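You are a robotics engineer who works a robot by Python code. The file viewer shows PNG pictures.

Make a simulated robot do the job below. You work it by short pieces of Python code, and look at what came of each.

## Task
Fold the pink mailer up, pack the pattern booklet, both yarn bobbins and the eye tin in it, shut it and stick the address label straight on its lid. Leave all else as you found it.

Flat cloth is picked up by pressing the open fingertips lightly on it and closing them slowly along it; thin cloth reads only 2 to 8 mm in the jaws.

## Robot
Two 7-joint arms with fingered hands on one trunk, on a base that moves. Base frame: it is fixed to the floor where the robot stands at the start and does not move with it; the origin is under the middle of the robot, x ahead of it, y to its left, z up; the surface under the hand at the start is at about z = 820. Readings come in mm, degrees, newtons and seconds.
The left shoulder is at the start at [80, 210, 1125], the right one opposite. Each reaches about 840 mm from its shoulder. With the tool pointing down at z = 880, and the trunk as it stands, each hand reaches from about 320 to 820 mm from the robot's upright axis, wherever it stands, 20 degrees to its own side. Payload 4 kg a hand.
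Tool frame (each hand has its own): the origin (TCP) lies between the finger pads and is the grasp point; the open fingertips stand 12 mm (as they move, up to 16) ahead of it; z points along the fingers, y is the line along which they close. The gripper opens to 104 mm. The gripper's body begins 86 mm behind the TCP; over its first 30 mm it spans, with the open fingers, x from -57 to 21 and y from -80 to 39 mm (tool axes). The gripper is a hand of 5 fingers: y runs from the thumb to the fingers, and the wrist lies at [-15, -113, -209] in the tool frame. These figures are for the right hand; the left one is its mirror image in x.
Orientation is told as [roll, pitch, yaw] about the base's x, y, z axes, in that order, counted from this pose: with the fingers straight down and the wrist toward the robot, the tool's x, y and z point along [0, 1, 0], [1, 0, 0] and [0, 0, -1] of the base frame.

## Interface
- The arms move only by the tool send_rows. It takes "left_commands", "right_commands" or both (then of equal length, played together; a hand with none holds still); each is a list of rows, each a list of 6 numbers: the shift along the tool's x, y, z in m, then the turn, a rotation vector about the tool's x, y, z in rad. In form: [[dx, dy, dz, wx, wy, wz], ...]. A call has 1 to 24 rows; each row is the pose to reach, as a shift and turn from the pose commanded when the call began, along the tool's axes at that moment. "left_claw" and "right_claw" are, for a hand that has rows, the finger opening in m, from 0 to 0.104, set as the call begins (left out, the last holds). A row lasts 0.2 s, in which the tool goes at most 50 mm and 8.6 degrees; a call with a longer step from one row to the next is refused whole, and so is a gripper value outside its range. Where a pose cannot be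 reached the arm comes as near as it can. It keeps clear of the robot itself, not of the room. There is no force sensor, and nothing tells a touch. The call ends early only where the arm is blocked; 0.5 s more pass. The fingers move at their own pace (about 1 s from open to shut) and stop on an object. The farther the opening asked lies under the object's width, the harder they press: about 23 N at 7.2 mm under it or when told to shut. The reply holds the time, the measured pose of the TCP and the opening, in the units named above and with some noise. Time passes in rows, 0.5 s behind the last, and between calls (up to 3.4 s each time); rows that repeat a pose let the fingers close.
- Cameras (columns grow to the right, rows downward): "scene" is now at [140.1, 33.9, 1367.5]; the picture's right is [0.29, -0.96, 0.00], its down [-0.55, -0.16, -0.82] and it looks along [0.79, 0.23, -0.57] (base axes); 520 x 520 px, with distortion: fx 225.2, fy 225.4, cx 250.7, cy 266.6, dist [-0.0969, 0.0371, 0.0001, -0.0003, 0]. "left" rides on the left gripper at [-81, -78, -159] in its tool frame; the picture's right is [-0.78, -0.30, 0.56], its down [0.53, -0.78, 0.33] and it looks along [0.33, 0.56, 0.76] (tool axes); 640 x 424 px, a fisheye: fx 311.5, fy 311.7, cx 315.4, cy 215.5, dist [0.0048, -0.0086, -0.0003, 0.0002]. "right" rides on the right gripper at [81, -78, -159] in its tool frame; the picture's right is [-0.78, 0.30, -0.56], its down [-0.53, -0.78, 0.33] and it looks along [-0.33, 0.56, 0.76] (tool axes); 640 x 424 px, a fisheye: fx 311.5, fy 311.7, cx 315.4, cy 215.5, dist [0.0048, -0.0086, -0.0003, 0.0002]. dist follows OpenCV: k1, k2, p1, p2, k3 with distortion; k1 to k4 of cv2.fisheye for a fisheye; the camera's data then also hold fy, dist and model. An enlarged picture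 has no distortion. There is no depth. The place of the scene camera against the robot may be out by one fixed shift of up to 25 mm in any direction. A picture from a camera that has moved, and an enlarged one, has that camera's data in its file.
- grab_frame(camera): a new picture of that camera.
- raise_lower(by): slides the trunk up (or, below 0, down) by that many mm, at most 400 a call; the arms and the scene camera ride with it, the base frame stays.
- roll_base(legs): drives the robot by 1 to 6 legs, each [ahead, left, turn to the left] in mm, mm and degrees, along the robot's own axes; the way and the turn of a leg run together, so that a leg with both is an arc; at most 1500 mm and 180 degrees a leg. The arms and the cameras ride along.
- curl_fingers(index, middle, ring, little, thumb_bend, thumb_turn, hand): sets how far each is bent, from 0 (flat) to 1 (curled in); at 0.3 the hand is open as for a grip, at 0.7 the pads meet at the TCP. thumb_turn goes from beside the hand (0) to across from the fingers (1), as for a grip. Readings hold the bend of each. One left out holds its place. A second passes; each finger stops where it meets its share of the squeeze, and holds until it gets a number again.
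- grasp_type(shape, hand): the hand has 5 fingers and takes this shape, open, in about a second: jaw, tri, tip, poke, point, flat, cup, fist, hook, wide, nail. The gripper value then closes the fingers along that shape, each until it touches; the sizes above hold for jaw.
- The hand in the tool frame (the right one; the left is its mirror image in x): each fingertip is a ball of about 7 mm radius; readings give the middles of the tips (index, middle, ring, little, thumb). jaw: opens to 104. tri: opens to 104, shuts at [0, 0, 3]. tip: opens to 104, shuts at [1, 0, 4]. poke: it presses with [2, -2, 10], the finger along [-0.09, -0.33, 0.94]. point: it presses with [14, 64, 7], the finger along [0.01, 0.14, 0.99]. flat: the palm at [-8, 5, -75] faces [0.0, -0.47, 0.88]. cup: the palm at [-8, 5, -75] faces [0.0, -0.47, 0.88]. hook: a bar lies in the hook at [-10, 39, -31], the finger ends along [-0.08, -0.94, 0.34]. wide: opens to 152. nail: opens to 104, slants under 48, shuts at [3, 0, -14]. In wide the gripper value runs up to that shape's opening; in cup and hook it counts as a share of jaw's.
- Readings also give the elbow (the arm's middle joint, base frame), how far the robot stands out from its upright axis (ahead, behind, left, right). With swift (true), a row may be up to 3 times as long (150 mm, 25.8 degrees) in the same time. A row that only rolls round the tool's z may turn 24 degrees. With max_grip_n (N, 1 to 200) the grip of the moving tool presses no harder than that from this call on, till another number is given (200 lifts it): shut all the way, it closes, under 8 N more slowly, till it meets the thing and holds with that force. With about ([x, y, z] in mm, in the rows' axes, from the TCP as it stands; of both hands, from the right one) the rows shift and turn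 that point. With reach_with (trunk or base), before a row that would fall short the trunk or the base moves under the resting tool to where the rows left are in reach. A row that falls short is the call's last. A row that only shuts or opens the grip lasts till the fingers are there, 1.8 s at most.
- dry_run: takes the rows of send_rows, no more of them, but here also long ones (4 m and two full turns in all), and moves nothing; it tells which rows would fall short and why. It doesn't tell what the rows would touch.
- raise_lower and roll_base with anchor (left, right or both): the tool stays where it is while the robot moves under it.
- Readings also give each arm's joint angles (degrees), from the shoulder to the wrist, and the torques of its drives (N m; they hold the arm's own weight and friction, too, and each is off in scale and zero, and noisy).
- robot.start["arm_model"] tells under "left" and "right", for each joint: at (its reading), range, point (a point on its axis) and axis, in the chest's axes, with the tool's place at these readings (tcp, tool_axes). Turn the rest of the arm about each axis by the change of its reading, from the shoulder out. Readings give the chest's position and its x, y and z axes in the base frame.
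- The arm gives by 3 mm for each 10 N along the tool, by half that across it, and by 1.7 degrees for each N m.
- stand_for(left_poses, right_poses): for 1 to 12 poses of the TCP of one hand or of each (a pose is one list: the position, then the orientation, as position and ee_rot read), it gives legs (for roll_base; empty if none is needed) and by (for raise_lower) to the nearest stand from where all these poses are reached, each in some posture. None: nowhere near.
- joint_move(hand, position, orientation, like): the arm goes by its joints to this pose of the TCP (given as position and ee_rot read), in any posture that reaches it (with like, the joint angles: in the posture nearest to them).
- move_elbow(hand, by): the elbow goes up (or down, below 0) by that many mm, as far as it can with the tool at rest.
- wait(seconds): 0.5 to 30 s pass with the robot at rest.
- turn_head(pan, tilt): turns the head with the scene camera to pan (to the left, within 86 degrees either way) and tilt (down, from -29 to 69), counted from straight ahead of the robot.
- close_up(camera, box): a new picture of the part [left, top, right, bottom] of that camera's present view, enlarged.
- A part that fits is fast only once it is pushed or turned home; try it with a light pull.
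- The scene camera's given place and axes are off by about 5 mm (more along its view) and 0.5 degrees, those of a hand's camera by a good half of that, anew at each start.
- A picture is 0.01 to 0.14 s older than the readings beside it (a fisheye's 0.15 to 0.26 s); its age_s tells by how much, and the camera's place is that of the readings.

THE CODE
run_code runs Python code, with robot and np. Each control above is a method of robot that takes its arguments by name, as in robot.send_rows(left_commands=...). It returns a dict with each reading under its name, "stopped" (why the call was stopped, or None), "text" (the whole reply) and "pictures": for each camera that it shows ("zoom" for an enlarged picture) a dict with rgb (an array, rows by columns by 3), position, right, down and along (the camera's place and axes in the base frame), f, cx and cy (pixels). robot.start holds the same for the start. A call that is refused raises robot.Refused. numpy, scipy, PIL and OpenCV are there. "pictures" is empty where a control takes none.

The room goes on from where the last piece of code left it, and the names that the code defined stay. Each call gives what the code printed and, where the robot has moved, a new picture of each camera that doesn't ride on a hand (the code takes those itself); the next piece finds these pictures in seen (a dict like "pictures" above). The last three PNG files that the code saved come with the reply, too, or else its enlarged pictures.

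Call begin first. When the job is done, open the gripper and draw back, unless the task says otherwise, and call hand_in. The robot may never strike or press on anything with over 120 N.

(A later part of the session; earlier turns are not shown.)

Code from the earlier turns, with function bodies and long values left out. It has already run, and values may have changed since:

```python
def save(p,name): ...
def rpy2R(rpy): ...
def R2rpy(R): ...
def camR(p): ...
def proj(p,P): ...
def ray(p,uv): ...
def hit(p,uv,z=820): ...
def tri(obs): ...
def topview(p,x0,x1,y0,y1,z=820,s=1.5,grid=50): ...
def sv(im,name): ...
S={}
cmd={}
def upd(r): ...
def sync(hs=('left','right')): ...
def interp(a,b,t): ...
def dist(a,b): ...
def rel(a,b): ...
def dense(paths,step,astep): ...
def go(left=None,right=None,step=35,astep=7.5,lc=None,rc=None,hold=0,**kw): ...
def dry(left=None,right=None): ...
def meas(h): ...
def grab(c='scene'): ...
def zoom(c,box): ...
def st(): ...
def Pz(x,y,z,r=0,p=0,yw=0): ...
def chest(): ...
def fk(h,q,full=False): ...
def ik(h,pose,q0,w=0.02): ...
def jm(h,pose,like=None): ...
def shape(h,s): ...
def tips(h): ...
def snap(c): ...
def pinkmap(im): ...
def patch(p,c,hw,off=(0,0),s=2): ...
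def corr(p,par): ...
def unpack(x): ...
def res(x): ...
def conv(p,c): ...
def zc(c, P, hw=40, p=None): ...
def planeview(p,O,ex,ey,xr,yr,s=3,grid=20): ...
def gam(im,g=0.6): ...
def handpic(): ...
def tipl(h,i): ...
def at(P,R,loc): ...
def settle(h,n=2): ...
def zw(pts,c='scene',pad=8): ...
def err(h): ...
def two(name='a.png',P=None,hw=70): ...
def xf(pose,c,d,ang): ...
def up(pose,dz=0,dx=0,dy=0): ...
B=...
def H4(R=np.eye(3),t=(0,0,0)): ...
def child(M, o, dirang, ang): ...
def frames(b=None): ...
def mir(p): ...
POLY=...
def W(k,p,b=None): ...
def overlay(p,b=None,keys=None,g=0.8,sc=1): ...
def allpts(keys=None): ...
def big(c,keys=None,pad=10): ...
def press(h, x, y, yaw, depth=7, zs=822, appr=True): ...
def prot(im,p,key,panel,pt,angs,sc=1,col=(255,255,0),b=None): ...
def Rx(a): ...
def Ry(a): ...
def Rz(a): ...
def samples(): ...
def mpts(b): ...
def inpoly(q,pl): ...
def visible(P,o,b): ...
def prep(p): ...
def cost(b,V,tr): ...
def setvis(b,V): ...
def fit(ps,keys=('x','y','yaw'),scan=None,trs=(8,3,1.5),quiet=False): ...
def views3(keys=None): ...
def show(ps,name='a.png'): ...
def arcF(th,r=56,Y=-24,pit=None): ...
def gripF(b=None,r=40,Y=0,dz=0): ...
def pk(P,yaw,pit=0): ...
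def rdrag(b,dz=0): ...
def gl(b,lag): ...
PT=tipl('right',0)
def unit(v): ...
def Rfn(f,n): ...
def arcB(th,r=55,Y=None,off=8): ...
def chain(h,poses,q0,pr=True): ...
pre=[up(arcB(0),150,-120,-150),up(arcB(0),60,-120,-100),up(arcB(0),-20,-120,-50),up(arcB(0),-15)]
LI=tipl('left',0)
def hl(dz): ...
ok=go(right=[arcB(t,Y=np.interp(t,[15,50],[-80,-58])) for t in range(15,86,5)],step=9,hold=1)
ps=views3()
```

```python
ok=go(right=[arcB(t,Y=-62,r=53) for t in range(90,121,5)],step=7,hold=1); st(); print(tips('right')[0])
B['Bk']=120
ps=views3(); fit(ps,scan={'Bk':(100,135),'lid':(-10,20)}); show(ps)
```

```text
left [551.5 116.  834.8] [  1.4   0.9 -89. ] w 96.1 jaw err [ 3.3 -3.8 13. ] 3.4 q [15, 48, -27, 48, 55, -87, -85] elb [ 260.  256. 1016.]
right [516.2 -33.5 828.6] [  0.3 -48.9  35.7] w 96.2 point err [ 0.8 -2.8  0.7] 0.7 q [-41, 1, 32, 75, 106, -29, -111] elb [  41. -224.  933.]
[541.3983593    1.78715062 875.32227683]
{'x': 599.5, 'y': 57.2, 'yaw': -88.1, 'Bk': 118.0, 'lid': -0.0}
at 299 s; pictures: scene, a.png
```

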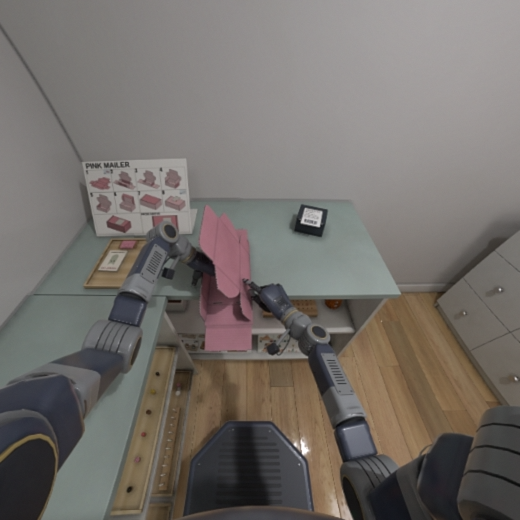

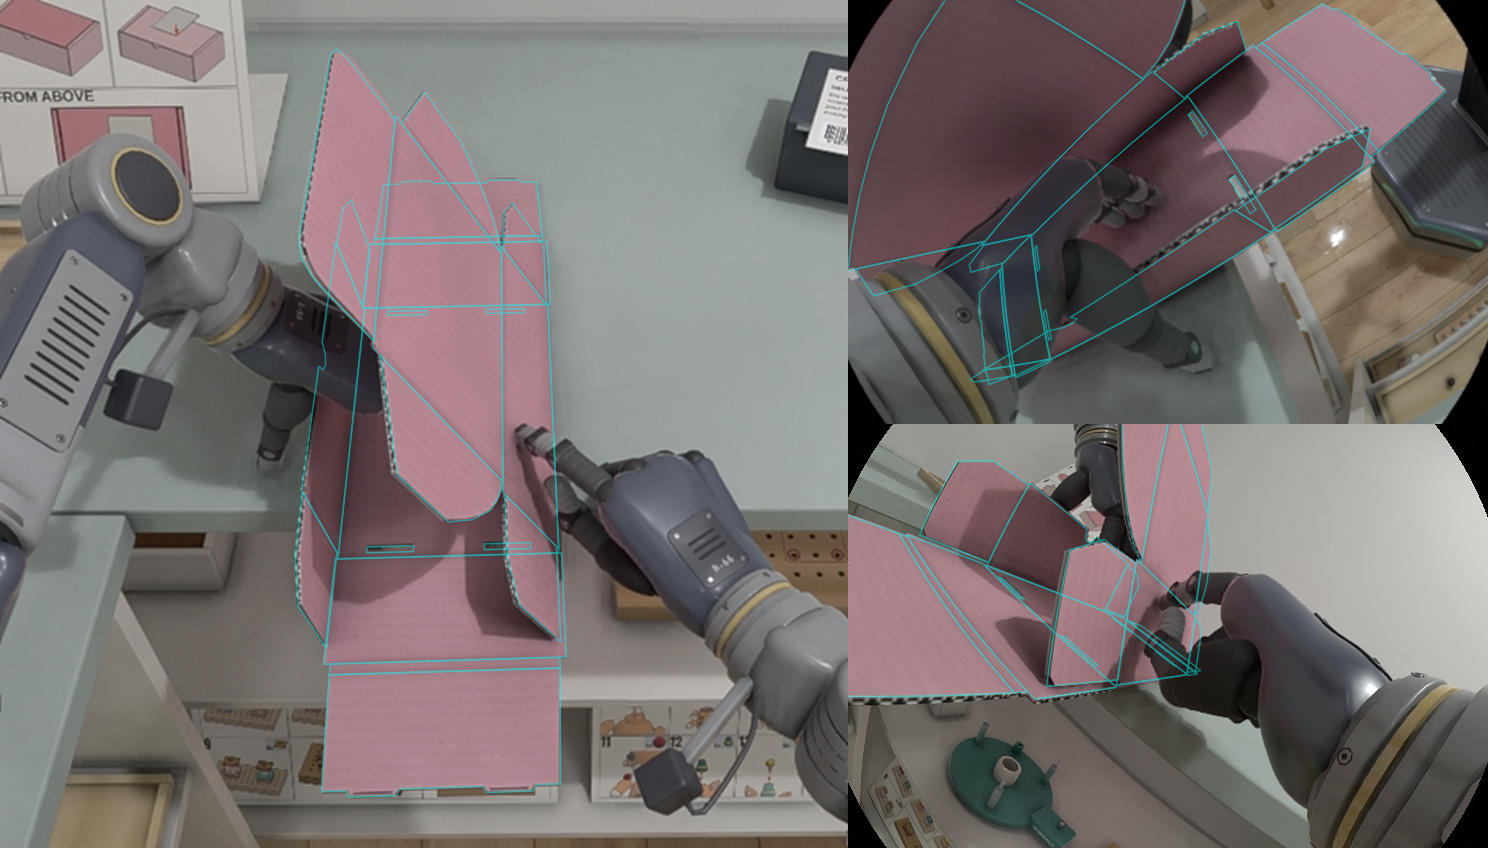

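```python
ok=go(right=[arcB(t,Y=-62,r=53) for t in (125,130,133)],step=6,hold=1)
B['Bk']=130
ps=views3(); fit(ps,scan={'Bk':(115,140)}); show(ps,'b.png')
ok=go(right=[arcB(t,Y=-62,r=53) for t in range(125,70,-5)]+[up(arcB(75,Y=-62,r=53),20,-50,-70)],step=12,hold=1)
B['Bk']=86
ps=views3(); fit(ps,scan={'Bk':(70,105),'lid':(-10,10),'F':(70,95)}); show(ps)
```

```text
{'x': 599.2, 'y': 57.3, 'yaw': -88.1, 'Bk': 129.4}
{'x': 598.8, 'y': 57.5, 'yaw': -88.0, 'Bk': 101.0, 'lid': 0.5, 'F': 83.1}
at 312 s; pictures: scene, b.png, a.png
```

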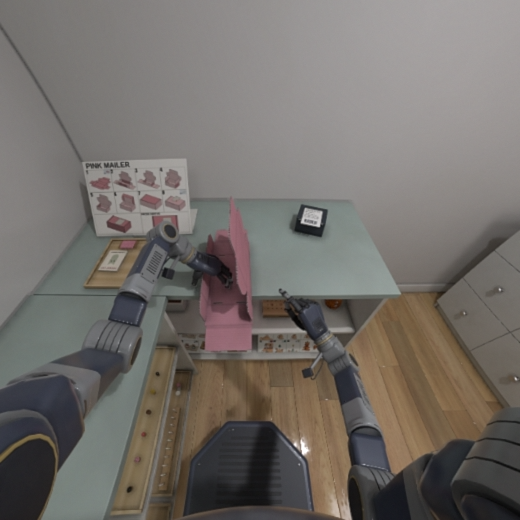

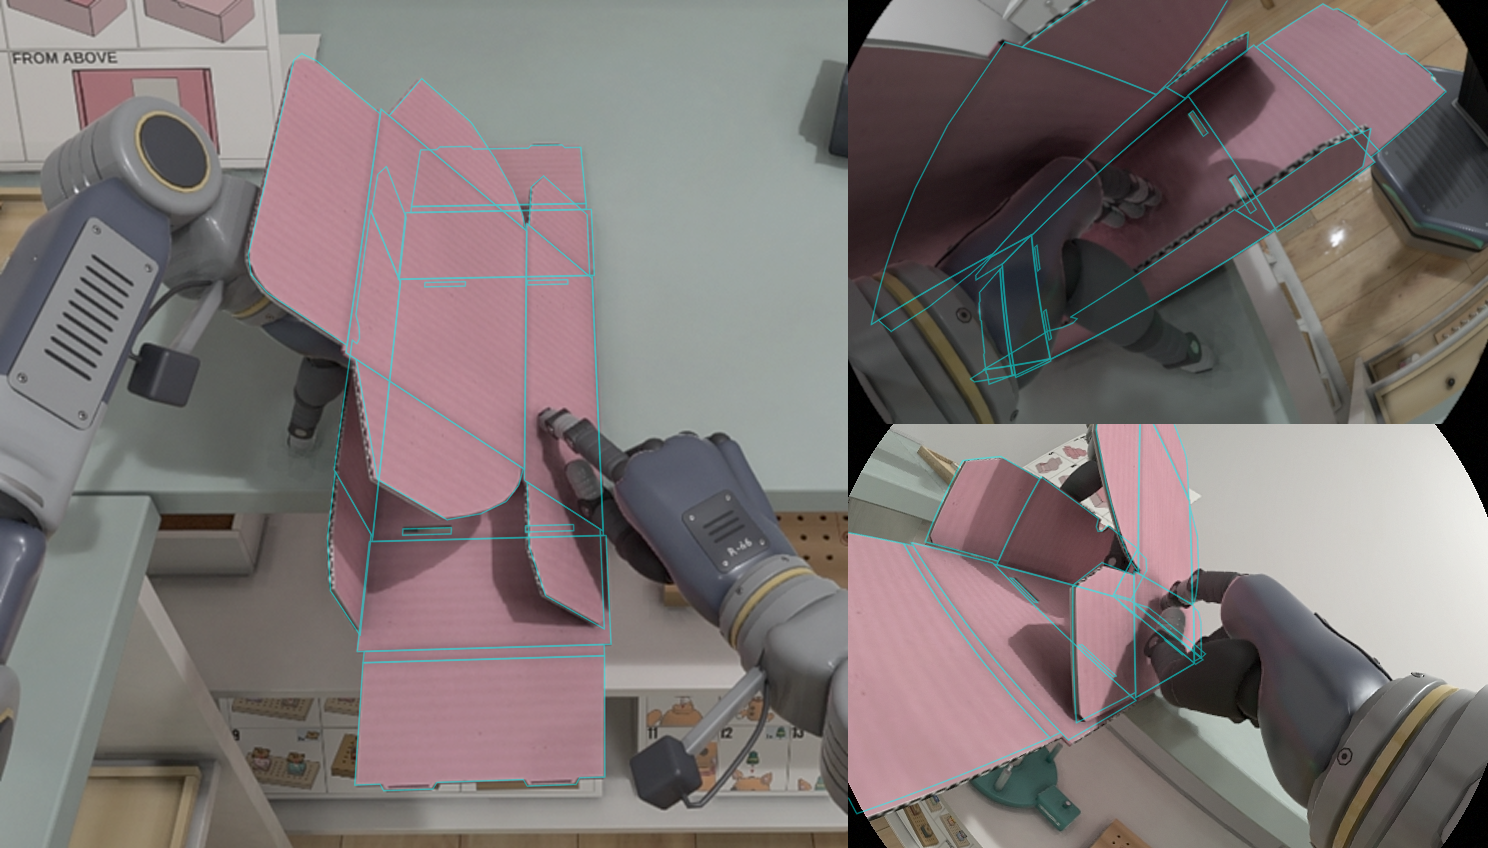

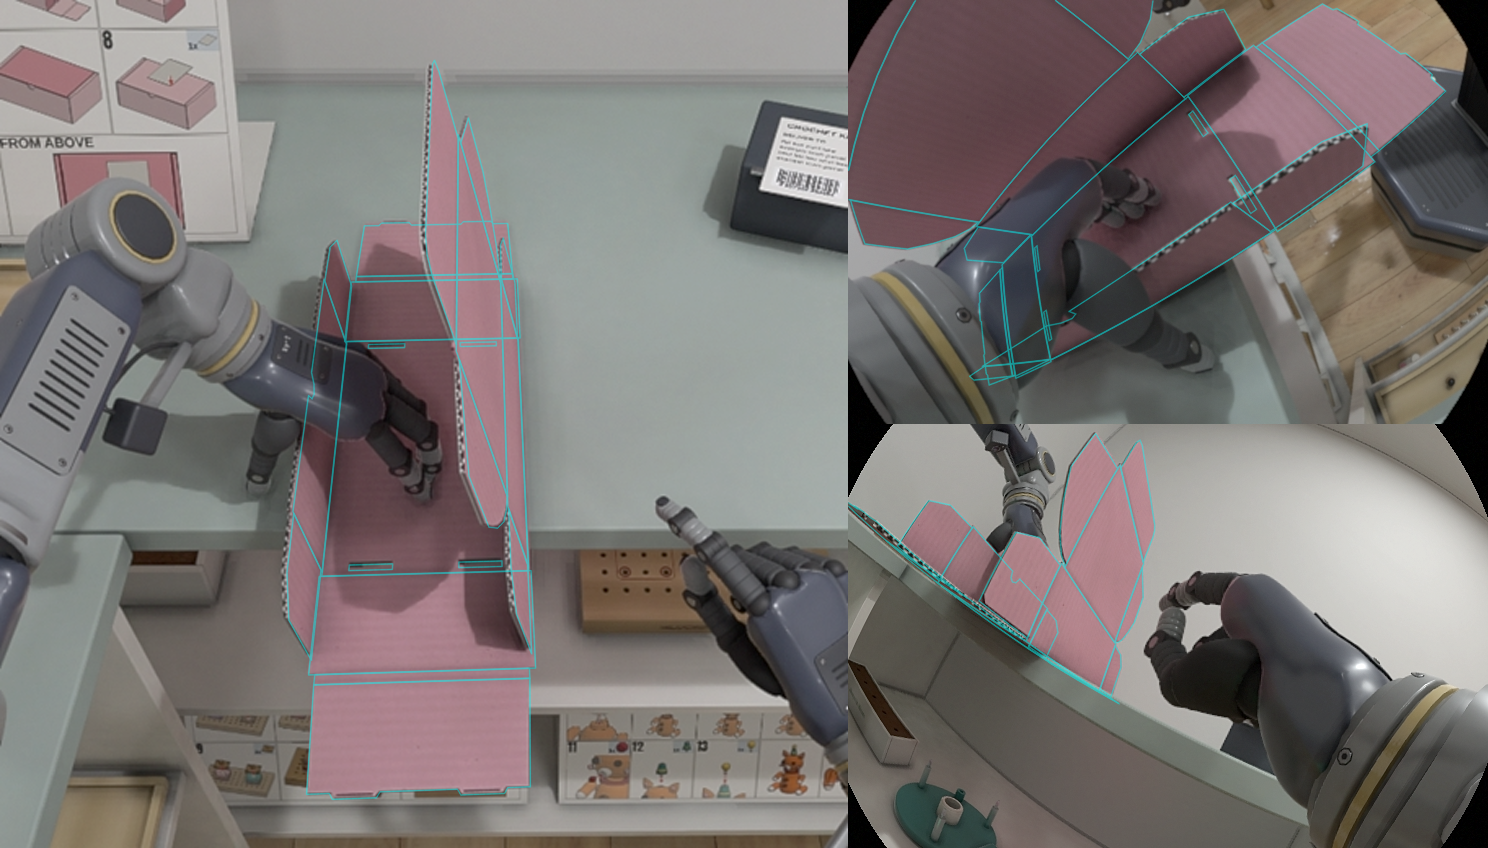

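```python
def lidpush(ph,r=255,Y=-74,off=9):
    b={**B,'Bk':ph}
    return at(W('Bk',(r,Y,off),b),Rfn(Rz(-8)@Ry(25)@[1,0,0],(0,0,1)),PT)
p0=lidpush(106)
path=[up(cmd['right'],60,-60,-30),up(lidpush(90),-20,-90),up(p0,0,-70),p0]
print(dry(right=path+[lidpush(80),lidpush(60)]))
go(right=path[:-1],step=30); go(right=p0,step=15,hold=1); st()
ps=views3(); show(ps)
```

```text
right hand would fall short: row 2 (row 2: the arm would meet the robot's body; short by 8.0 mm and 2.0 degrees; another posture of the arm reaches the last pose; with reach_with the robot looks for a place from which the rows are in reach)
right fingertips at the last pose, as now bent (base frame): [[545.0, -59.0, 1050.0], [455.0, -83.0, 1053.0], [449.0, -98.0, 1055.0], [447.0, -110.0, 1058.0], [504.0, -55.0, 1052.0]]
left [551.2 116.2 834.7] [  1.4   0.8 -89.1] w 96.0 jaw err [ 3.  -3.5 12.9] 3.5 q [15, 48, -27, 47, 55, -87, -85] elb [ 260.  254. 1019.]
right [ 461.2  -25.9 1008.9] [  1.8 -42.   -3.9] w 96.2 point err [-14.3 -82.9 -19.9] 6.6 q [61, -22, -95, 113, 115, 43, -141] elb [ -13. -137.  954.]
at 321 s; pictures: scene, a.png
```

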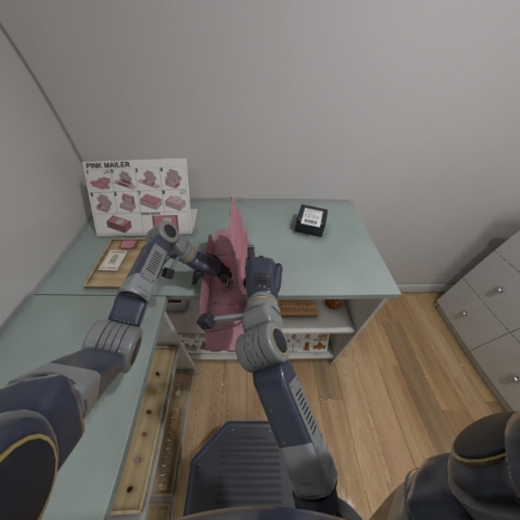

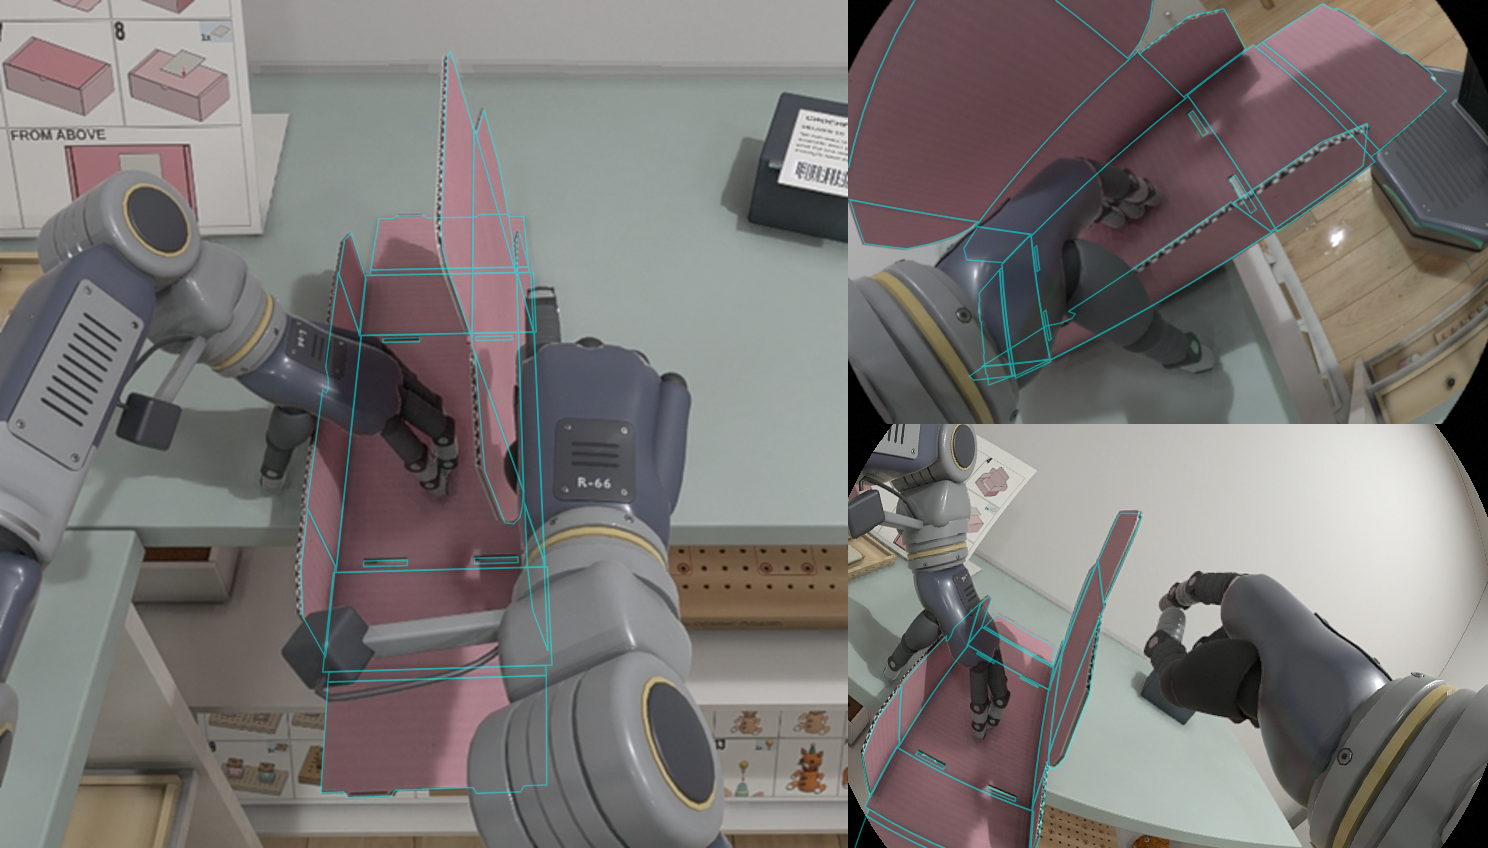

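```python
print(S['text'][:600]); print([k for k in S])
sync(['right'])
class Short(Exception): pass
def go(left=None,right=None,step=35,astep=7.5,lc=None,rc=None,hold=0,check=True,**kw):
    paths={}
    for h,v in (('left',left),('right',right)):
        if v is not None: paths[h]=v if isinstance(v,list) else [v]
    if lc is not None and 'left' not in paths: paths['left']=[cmd['left']]
    if rc is not None and 'right' not in paths: paths['right']=[cmd['right']]
    D=dense(paths,step,astep)
    for h in D: D[h]+= [D[h][-1]]*hold
    n=len(next(iter(D.values())))
    for i in range(0,n,24):
        a={}
        for h in D: a[h+'_commands']=[[float(x) for x in rel(cmd[h],t)] for t in D[h][i:i+24]]
        if check and max(dist(cmd[h],D[h][i:i+24][-1])[0]+3*dist(cmd[h],D[h][i:i+24][-1])[1] for h in D)>25:
            t=robot.dry_run(**a)['text']
            if 'fall short' in t: raise Short(t[:500])
        a.update(kw)
        if i==0:
            if lc is not None: a['left_claw']=lc/1000
            if rc is not None: a['right_claw']=rc/1000
        r=upd(robot.send_rows(**a))
        if r['stopped'] or 'short' in r['text']:
            sync(D.keys()); raise Short(str(r['stopped'])+' | '+' '.join(l for l in r['text'].split('\n') if 'short' in l))
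        for h in D: cmd[h]=D[h][i:i+24][-1]
    return True
def lidpush(ph,r=255,Y=-74,off=9):
    b={**B,'Bk':ph}
    return at(W('Bk',(r,Y,off),b),Rfn(Rz(5)@Ry(25)@[1,0,0],(0,0,1)),PT)
p0=lidpush(106)
for q0 in ([10,30,-10,100,20,-60,-20],[-20,20,20,110,0,-60,0]):
    chain('right',[up(cmd['right'],30,-40,-130),up(p0,0,-60),p0,lidpush(80),lidpush(60)],q0)
```

```text
time_s: 319.6
left_position: [529.7, 191.8, 834.7]
left_ee_rot: [1.4, 0.8, -81.1]
left_grip_width: 96.0
left_shape: jaw
left_bend: [0.31, 0.3, 0.3, 0.3, 0.34, 0.97]
left_fingertips: [[-6.5, 58.3, 3.6], [10.6, 58.8, 4.9], [28.1, 59.1, -0.2], [42.7, 57.5, -18.1], [0.6, -59.3, 0.8]]
left_joint angles: [15.0, 47.7, -26.7, 47.3, 55.4, -87.0, -85.3]
left_joint torques: [0.9, 3.63, -2.7, -2.39, -3.37, -0.73, 0.02]
left_elbow: [222.4, 288.2, 1018.7]
right_position: [460.3, 38.5, 1008.9]
right_ee_rot: [1.8, -42.0, 4.1]
right_grip_width: 96.2
right_shape: point
right_bend: [0.29, 1.0, 1.0, 1.0, 0.99, 0.
['stopped', 'text', 'time_s', 'left_position', 'left_ee_rot', 'left_grip_width', 'left_shape', 'left_bend', 'left_fingertips', 'left_joint angles', 'left_joint torques', 'left_elbow', 'right_position', 'right_ee_rot', 'right_grip_width', 'right_shape', 'right_bend', 'right_fingertips', 'right_joint angles', 'right_joint torques', 'right_elbow', 'trunk travel left (down, up)', 'robot x, y, heading', 'stands out', 'chest position', 'chest axes', 'head pan, tilt', "right joints allow a turn about the tool's z of", "left joints allow a turn about the tool's z of", 'right hand out of reach, approached as far as the arm can']
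[9, -17, -29, 135, -32, -44, 21] 0.1 [-47.0, -217.0, 950.0]
[-23, 15, -40, 113, -51, -78, 50] 0.0 [119.0, -212.0, 940.0]
[-19, 21, -36, 105, -43, -71, 48] 0.0 [149.0, -205.0, 948.0]
[-5, 8, -28, 120, -29, -60, 27] 0.0 [82.0, -232.0, 934.0]
[5, -2, -16, 123, -7, -46, 5] 0.0 [25.0, -227.0, 934.0]
[-26, -14, 2, 135, -36, -49, 32] 0.1 [-29.0, -265.0, 947.0]
[-47, 12, -13, 113, -54, -73, 46] 0.0 [90.0, -195.0, 936.0]
[-42, 18, -9, 105, -47, -66, 42] 0.0 [114.0, -177.0, 942.0]
[-30, 7, -1, 120, -29, -58, 24] 0.0 [72.0, -216.0, 933.0]
[-21, -2, 10, 123, -7, -46, 7] 0.0 [26.0, -232.0, 934.0]
at 321 s; pictures: none, as the robot has not moved
```

```python
import inspect
def go(left=None,right=None,step=35,astep=7.5,lc=None,rc=None,hold=0,check=True,**kw):
    paths={}
    for h,v in (('left',left),('right',right)):
        if v is not None: paths[h]=v if isinstance(v,list) else [v]
    if lc is not None and 'left' not in paths: paths['left']=[cmd['left']]
    if rc is not None and 'right' not in paths: paths['right']=[cmd['right']]
    D=dense(paths,step,astep)
    for h in D: D[h]+= [D[h][-1]]*hold
    n=len(next(iter(D.values())))
    for i in range(0,n,24):
        a={}
        for h in D: a[h+'_commands']=[[float(x) for x in rel(cmd[h],t)] for t in D[h][i:i+24]]
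        if check and max(dist(cmd[h],D[h][i:i+24][-1])[0]+3*dist(cmd[h],D[h][i:i+24][-1])[1] for h in D)>25:
            t=robot.dry_run(**a)['text']
            if 'fall short' in t: raise Short(t[:500])
        a.update(kw)
        if i==0:
            if lc is not None: a['left_claw']=lc/1000
            if rc is not None: a['right_claw']=rc/1000
        r=upd(robot.send_rows(**a))
        bad=[f'{k}: {r[k]}' for k in r if 'out of reach' in k or 'short' in k]
        if r['stopped'] or bad:
            sync(D.keys()); raise Short(str(r['stopped'])+' | '+str(bad))
        for h in D: cmd[h]=D[h][i:i+24][-1]
    return True
print(S['right hand out of reach, approached as far as the arm can'])
go(right=up(cmd['right'],40,20,-330)); st()
tg=up(cmd['right'],0,20,0)
q1,e=ik('right',tg,[20,30,0,100,0,-60,0]); q0=np.array(S['right_joint angles']); print(np.round(q1),e)
print(np.round([fk('right',q0+(q1-q0)*t)[0] for t in np.linspace(0,1,7)]).tolist())
```

```text
row 11 (row 11: the arm would meet the robot's body; short by 25.0 mm and 7.0 degrees)
left [551.5 115.7 835. ] [  1.4   0.9 -89. ] w 96.4 jaw err [ 3.3 -4.1 13.2] 3.4 q [15, 48, -27, 47, 55, -87, -85] elb [ 261.  259. 1019.]
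right [ 481.  -354.8 1051. ] [  1.9 -42.   -3.9] w 96.2 point err [-0.2  1.1  2.1] 0.1 q [97, 79, -111, 121, 161, 30, -85] elb [   7. -517. 1180.]
[ 28.   9.   4. 117.  36. -55. -28.] 0.015068836561863853
[[479.0, -355.0, 1052.0], [515.0, -241.0, 1203.0], [493.0, -186.0, 1304.0], [483.0, -187.0, 1340.0], [504.0, -227.0, 1311.0], [529.0, -289.0, 1209.0], [501.0, -356.0, 1049.0]]
at 327 s; pictures: scene
```

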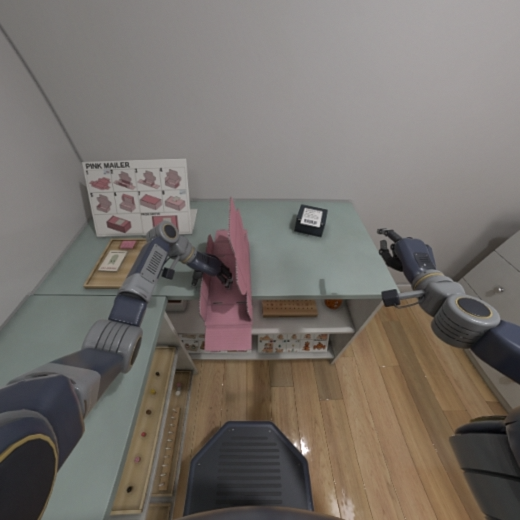

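```python
def jq(h,q):
    jm(h,fk(h,q),like=q)
for q in ([60,40,-55,110,60,0,-25],[28,15,0,110,30,-55,-25]):
    q0=np.array(S['right_joint angles']); q=np.array(q,float)
    pts=np.round([fk('right',q0+(q-q0)*t)[0] for t in np.linspace(0,1,6)]); print(pts.tolist())
    assert pts[:,1].max()<-170 and pts[:,2].min()>930
    jq('right',q); st()
```

```text
[[479.0, -355.0, 1052.0], [521.0, -296.0, 1152.0], [530.0, -254.0, 1232.0], [529.0, -234.0, 1285.0], [533.0, -235.0, 1310.0], [549.0, -254.0, 1306.0]]
Traceback (most recent call last):
  File "code52", line 8, in <module>
    jq('right',q); st()
    ~~^^^^^^^^^^^
  File "code52", line 3, in jq
    jm(h,fk(h,q),like=q)
    ~~^^^^^^^^^^^^^^^^^^
  File "code9", line 5, in jm
    r=upd(robot.joint_move(**a));
          ~~~~~~~~~~~~~~~~^^^^^
Refused: it found no way there; nothing moved
at 329 s; pictures: scene
```

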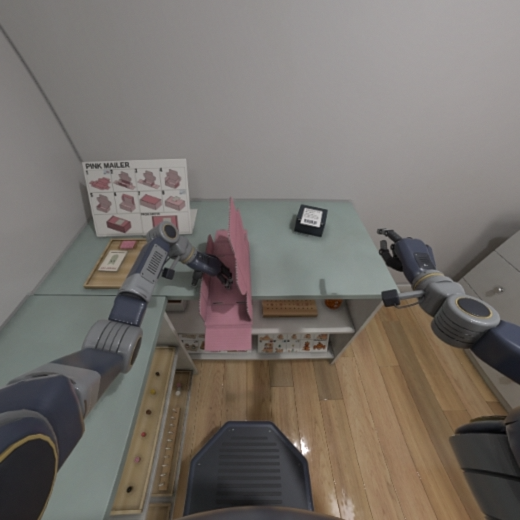

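```python
def tryj(h,cands,ymax=-170,zmin=930):
    for q in cands:
        q0=np.array(S[h+'_joint angles']); q=np.array(q,float)
        pts=np.array([fk(h,q0+(q-q0)*t)[0] for t in np.linspace(0,1,9)])
        if (pts[:,1].max()>ymax if h=='right' else pts[:,1].min()<ymax) or pts[:,2].min()<zmin: print('skip',np.round(pts).tolist()); continue
        try: jq(h,q); print('ok',q); return True
        except robot.Refused as ex: print(q,ex)
    return False
tryj('right',[[50,20,-10,95,30,-55,-25],[70,40,-60,95,100,-25,-60],[80,50,-70,90,130,-20,-80]]); st()
```

```text
ok [ 50.  20. -10.  95.  30. -55. -25.]
left [551.3 116.3 834.9] [  1.4   0.9 -89. ] w 96.2 jaw err [ 3.1 -3.4 13.1] 3.4 q [15, 48, -27, 47, 55, -87, -85] elb [ 261.  259. 1019.]
right [ 507.6 -497.6  958.1] [  1.8 -27.7 -16.9] w 96.2 point err [-0.3  0.8  1.9] 0.3 q [51, 20, -11, 95, 31, -55, -25] elb [ 111. -292.  947.]
at 336 s; pictures: scene
```

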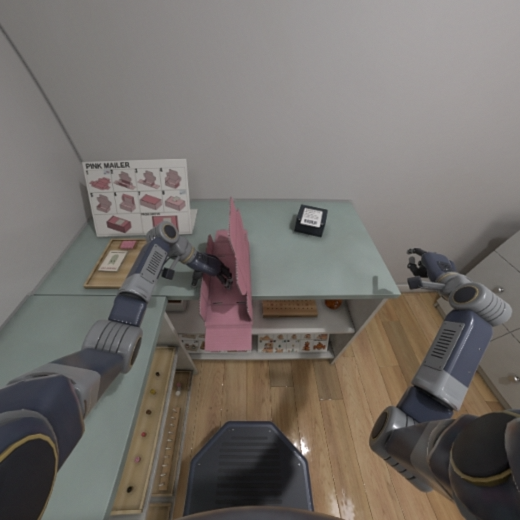

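```python
def lidpush(ph,r=258,Y=-76,off=9):
    b={**B,'Bk':ph}
    return at(W('Bk',(r,Y,off),b),Rfn(Rz(0)@Ry(32)@[1,0,0],(0,0,1)),PT)
p0=lidpush(104)
path=[up(p0,15,-20,-230),up(p0,15,-42,-110),up(p0,15,-42,0),p0]
print(dry(right=path+[lidpush(80),lidpush(60)]))
go(right=path[:-1],step=30); go(right=p0,step=15,hold=1); st(); print(tips('right')[0],W('Bk',(258,-76,9),{**B,'Bk':104}))
ps=views3(); show(ps)
```

```text
every row is in reach
right fingertips at the last pose, as now bent (base frame): [[544.0, -61.0, 1052.0], [460.0, -97.0, 1066.0], [457.0, -112.0, 1069.0], [456.0, -125.0, 1072.0], [504.0, -62.0, 1059.0]]
left [551.7 116.9 835.7] [  1.3   0.8 -89.1] w 96.1 jaw err [ 3.6 -2.8 13.9] 3.5 q [15, 48, -27, 47, 55, -87, -85] elb [ 260.  258. 1020.]
right [ 470.3   41.8 1040. ] [  0.2 -31.   -0.2] w 96.2 point err [-0.8 -0.6 -0.4] 0.3 q [-16, 32, -45, 105, -35, -90, 51] elb [ 201. -199.  974.]
[ 523.30120719   55.56882156 1072.23139828] [ 522.87838708   54.73436795 1069.15900032]
at 346 s; pictures: scene, a.png
```

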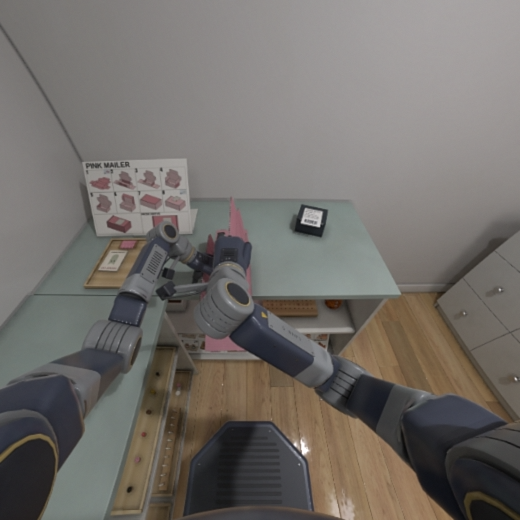

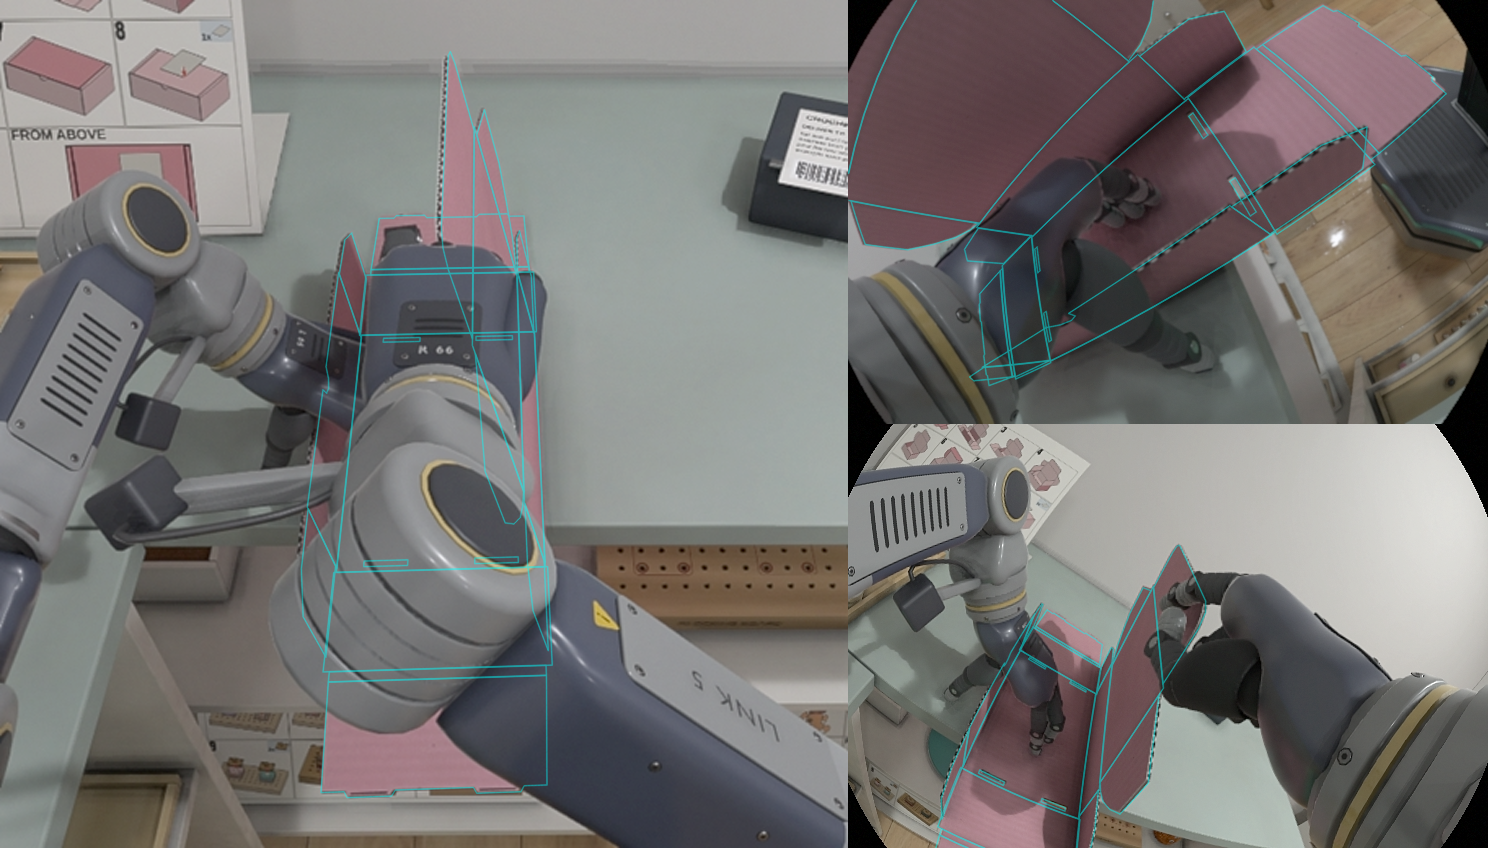

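```python
def fitlid(ps,rng=(50,105),rl=(-35,10)):
    V=[prep(p) for p in ps]; best=[]
    for a in np.arange(rng[0],rng[1],2.5):
        for l in np.arange(rl[0],rl[1],2.5):
            bb={**B,'Bk':a,'lid':l,'tuck':l*0.2}; setvis(bb,V); best.append((cost(bb,V,3),a,l))
    _,B['Bk'],B['lid']=min(best); fit(ps,keys=('x','y','yaw','Bk','lid','tuck'),trs=(2,1.5))
go(right=[lidpush(t) for t in np.arange(100,67,-4)],step=16,hold=1)
ps1=views3()
go(right=[lidpush(t) for t in np.arange(72,105,4)],step=20,hold=1)
ps=views3()
fitlid(ps1,(65,90)); show(ps1,'b.png'); fitlid(ps,(80,103),(-20,6)); show(ps)
```

```text
{'x': 600.5, 'y': 56.8, 'yaw': -88.0, 'Bk': 71.0, 'lid': -2.2, 'tuck': 0.7}
{'x': 599.4, 'y': 56.8, 'yaw': -88.0, 'Bk': 83.4, 'lid': -4.8, 'tuck': 2.9}
at 358 s; pictures: scene, b.png, a.png
```

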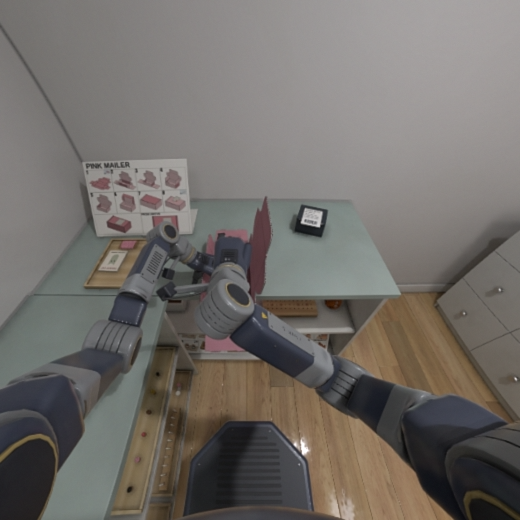

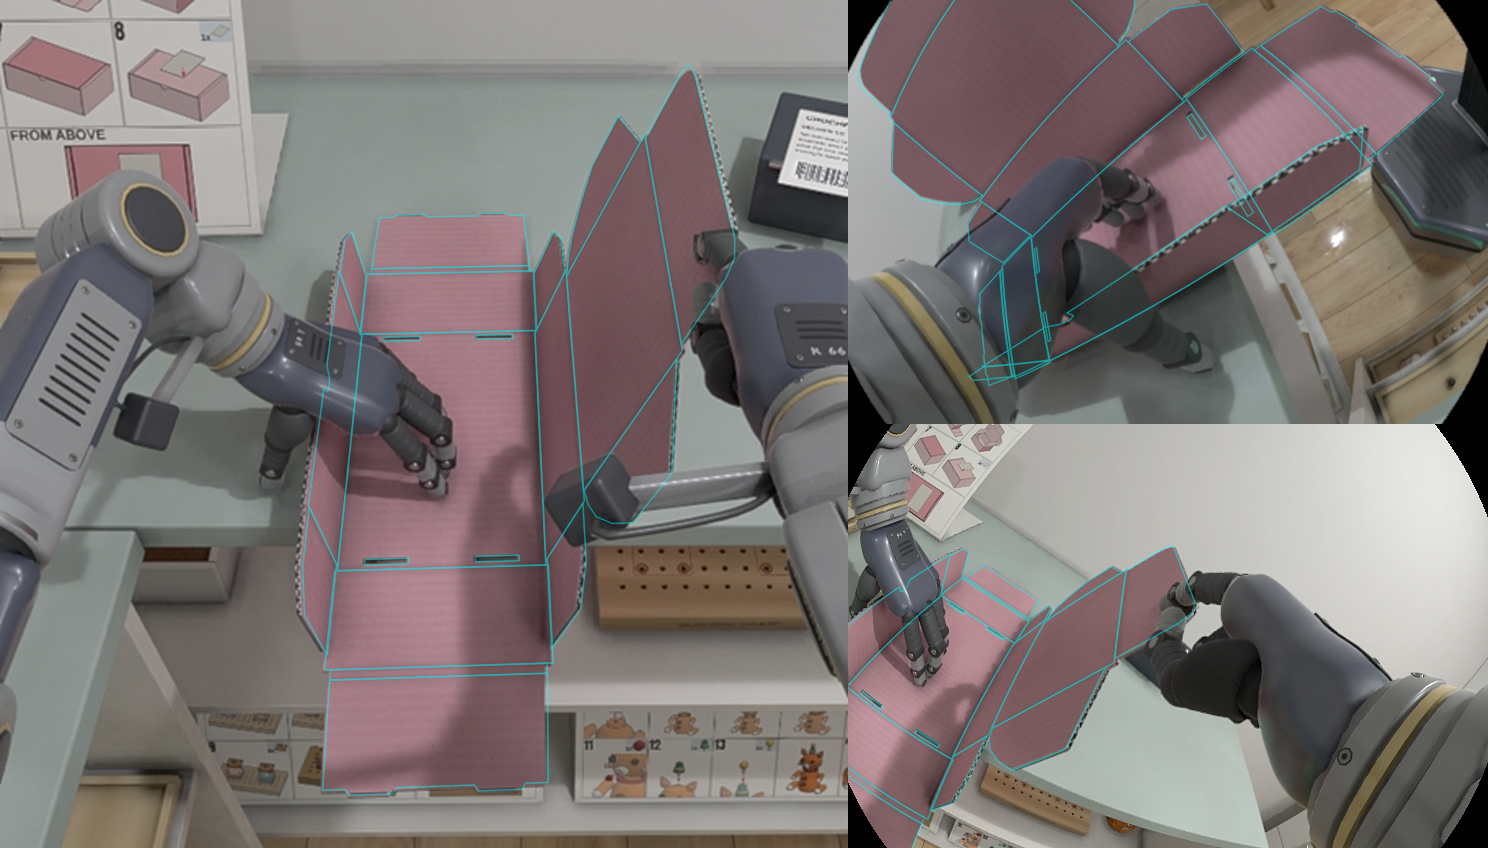

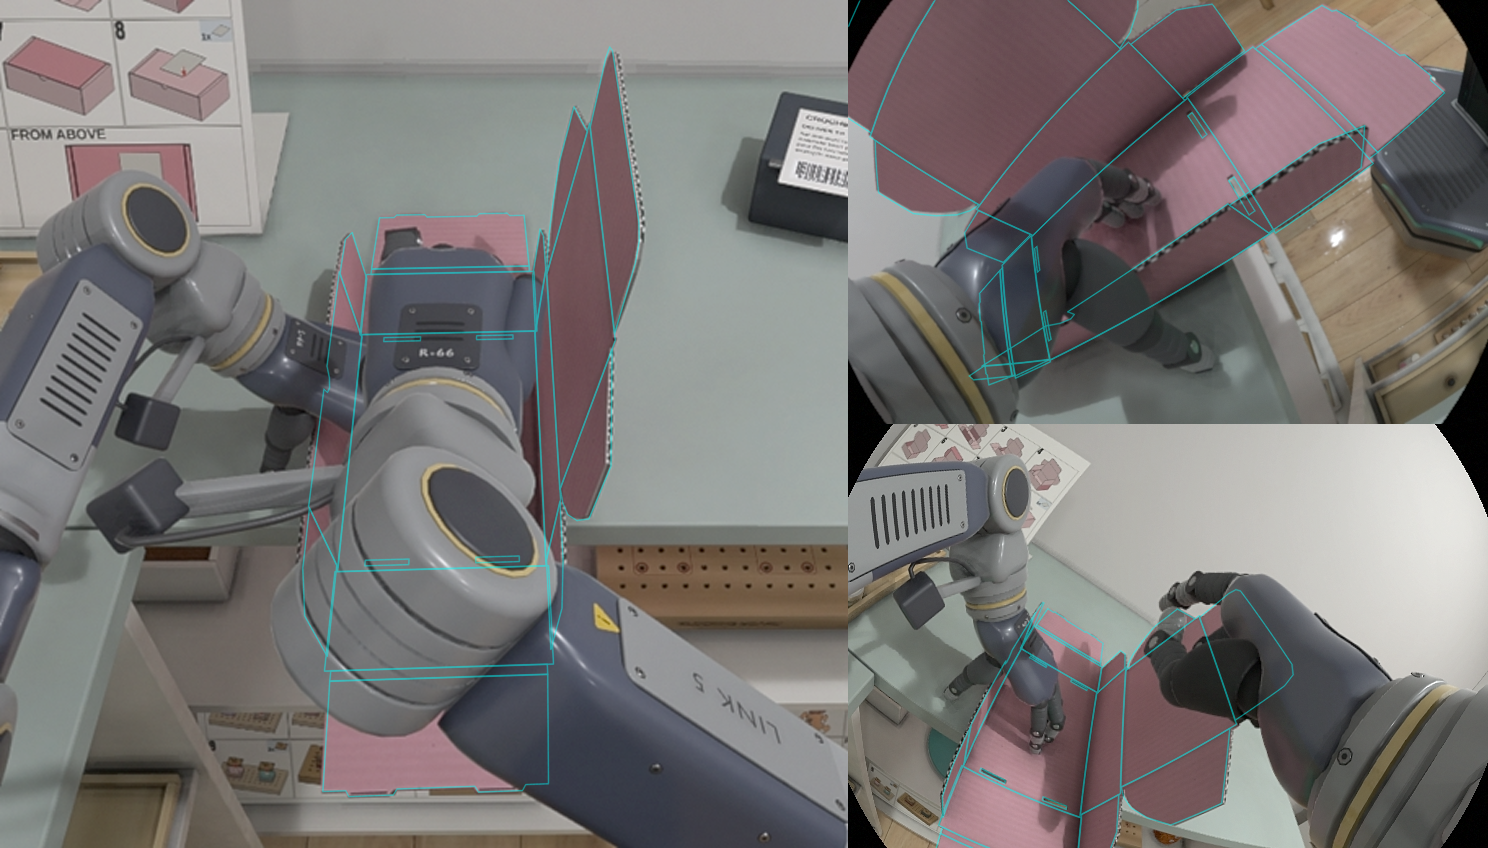

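```python
B.update(lid=-4,tuck=0)
go(right=[up(cmd['right'],10,-45),up(cmd['right'],10,-45,-150),up(cmd['right'],-40,-60,-230)],step=30)
def hl(dz,Y=-10): return at(W('base',(-8,Y,8+dz)),Rz(B['yaw'])@rpy2R([0,4,0]),LI)
LI=np.array([-6,58.5,3.6])
go(left=hl(0,-52),step=8); go(left=[hl(12,-52),hl(12)],step=12); go(left=hl(-13),step=6,hold=1); print(err('left'))
def ear_pose(k,psi,r=48,h=40,off=8,hand='right'):
    b={**B,k:psi}; sg=1 if POLY[k][0][1]>0 else -1
    P=W(k,(r,sg*h,-off),b)
    az=np.interp(psi,[0,130],[-20,28] if k[1]=='B' else [10,-20]); sy=1 if k[2]=='R' else -1
    a=np.radians(az); s_=np.radians(30)
    f=Rz(B['yaw'])@np.array([np.sin(a)*np.cos(s_),sy*np.cos(a)*np.cos(s_),-np.sin(s_)])
    return at(P,Rfn(f,(0,0,1)),PT if hand=='right' else PT*[-1,1,1])
e0=ear_pose('eBR',-8)
path=[up(e0,60,-50,-40),up(e0,0,-30,-10),e0]
print(dry(right=path+[ear_pose('eBR',t) for t in (30,60,90,120)]))
go(right=path,step=25,hold=1); st()
ps=views3(); fit(ps,scan={'Bk':(75,95),'F':(75,95)}); show(ps)
```

```text
[ 1.89644649 -0.65414833 11.62801571]
every row is in reach
right fingertips at the last pose, as now bent (base frame): [[500.0, 95.0, 870.0], [408.0, 93.0, 880.0], [399.0, 80.0, 883.0], [394.0, 69.0, 886.0], [462.0, 109.0, 875.0]]
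left [594.2 125.  835.7] [  1.    1.3 -88.2] w 96.2 jaw err [ 1.1  2.3 12. ] 2.9 q [10, 59, -24, 27, 57, -82, -92] elb [ 302.  246. 1064.]
right [404.4 -68.6 829.3] [ -0.2 -33.   22.3] w 96.2 point err [0.7 1.  0.8] 0.3 q [-4, -22, -11, 104, 25, -14, -31] elb [ -71. -237.  964.]
{'x': 599.0, 'y': 66.0, 'yaw': -88.4, 'Bk': 83.0, 'F': 81.0}
at 372 s; pictures: scene, a.png
```

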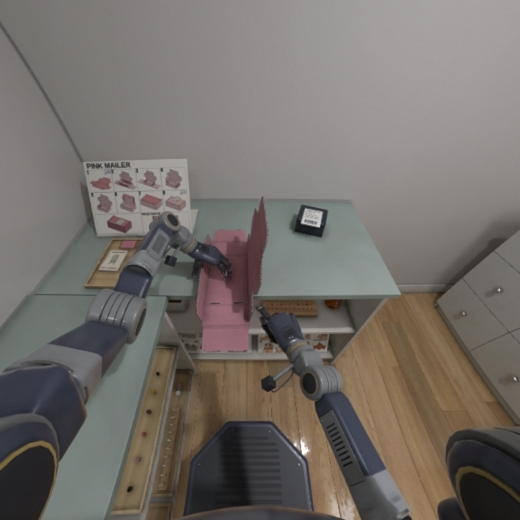

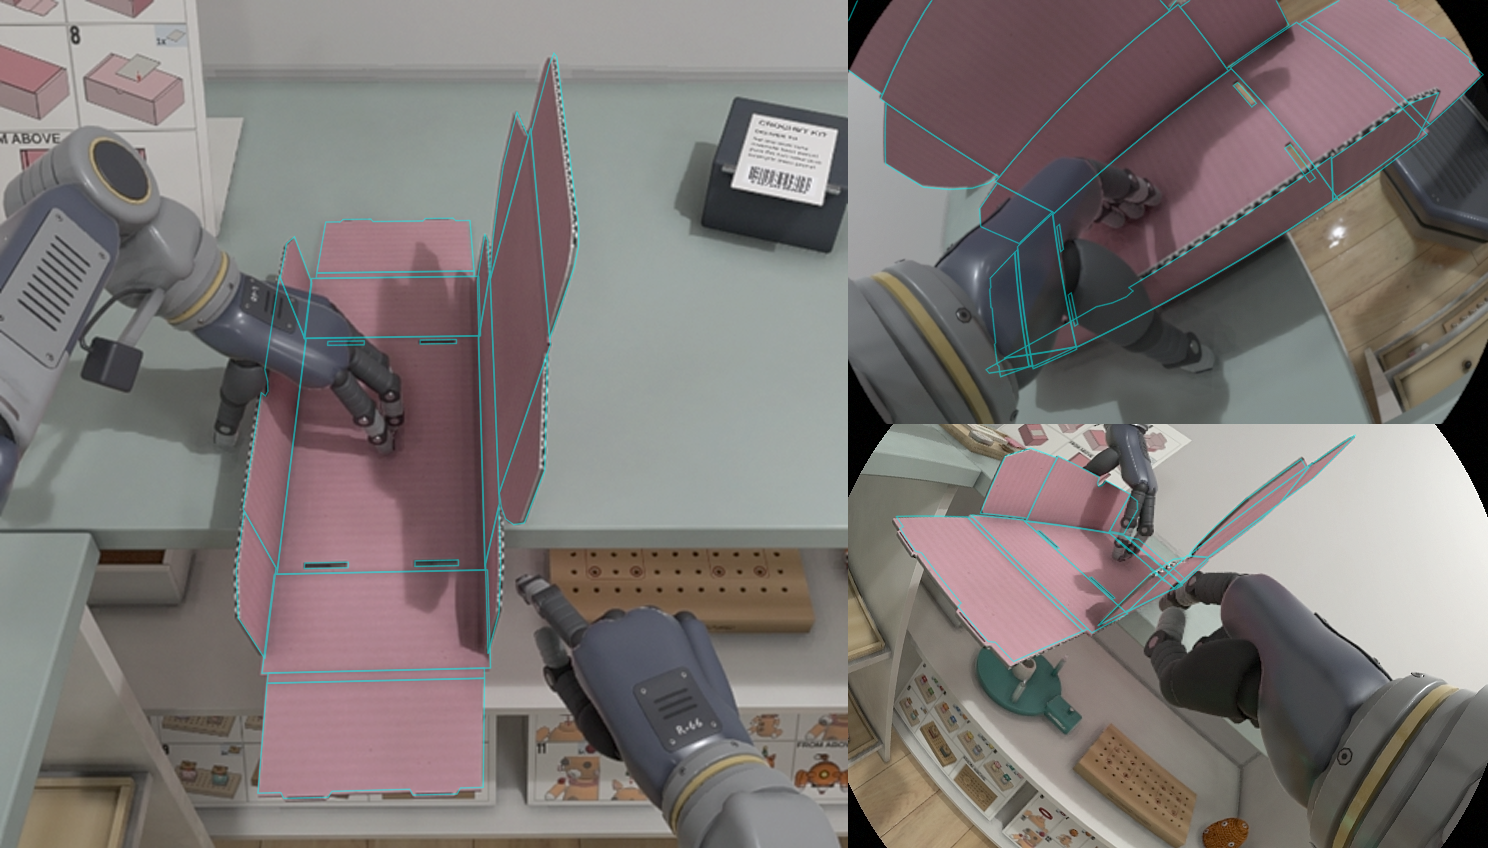

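```python
def fold_ear(k,hand,top=120,wall=None):
    wk='Bk' if k[1]=='B' else 'F'; w0=B[wk]; path=[]
    for t in np.arange(0,top+.1,top/14):
        B[wk]=np.interp(t,[0,20],[w0,90]); path.append(ear_pose(k,t,hand=hand))
    go(**{hand:path},step=9,hold=1); B[k]=top-5
    ps1=views3()
    go(**{hand:[ear_pose(k,t,hand=hand) for t in np.arange(top-10,69,-10)]},step=14)
    m=cmd[hand]; back=frames()['base'][:3,1]*(-60 if k[2]=='R' else 60)
    go(**{hand:up(m,25,back[0],back[1])},step=20,hold=1)
    ps=views3()
    fit(ps1,scan={wk:(80,105),k:(top-30,top+12)}); show(ps1,'b.png')
    fit(ps,scan={k:(60,top),wk:(78,100)}); show(ps)
fold_ear('eBR','right',120)
```

```text
{'x': 603.6, 'y': 62.1, 'yaw': -92.0, 'Bk': 91.1, 'eBR': 97.3}
{'x': 602.8, 'y': 63.6, 'yaw': -92.2, 'eBR': 90.9, 'Bk': 90.5}
at 387 s; pictures: scene, b.png, a.png
```

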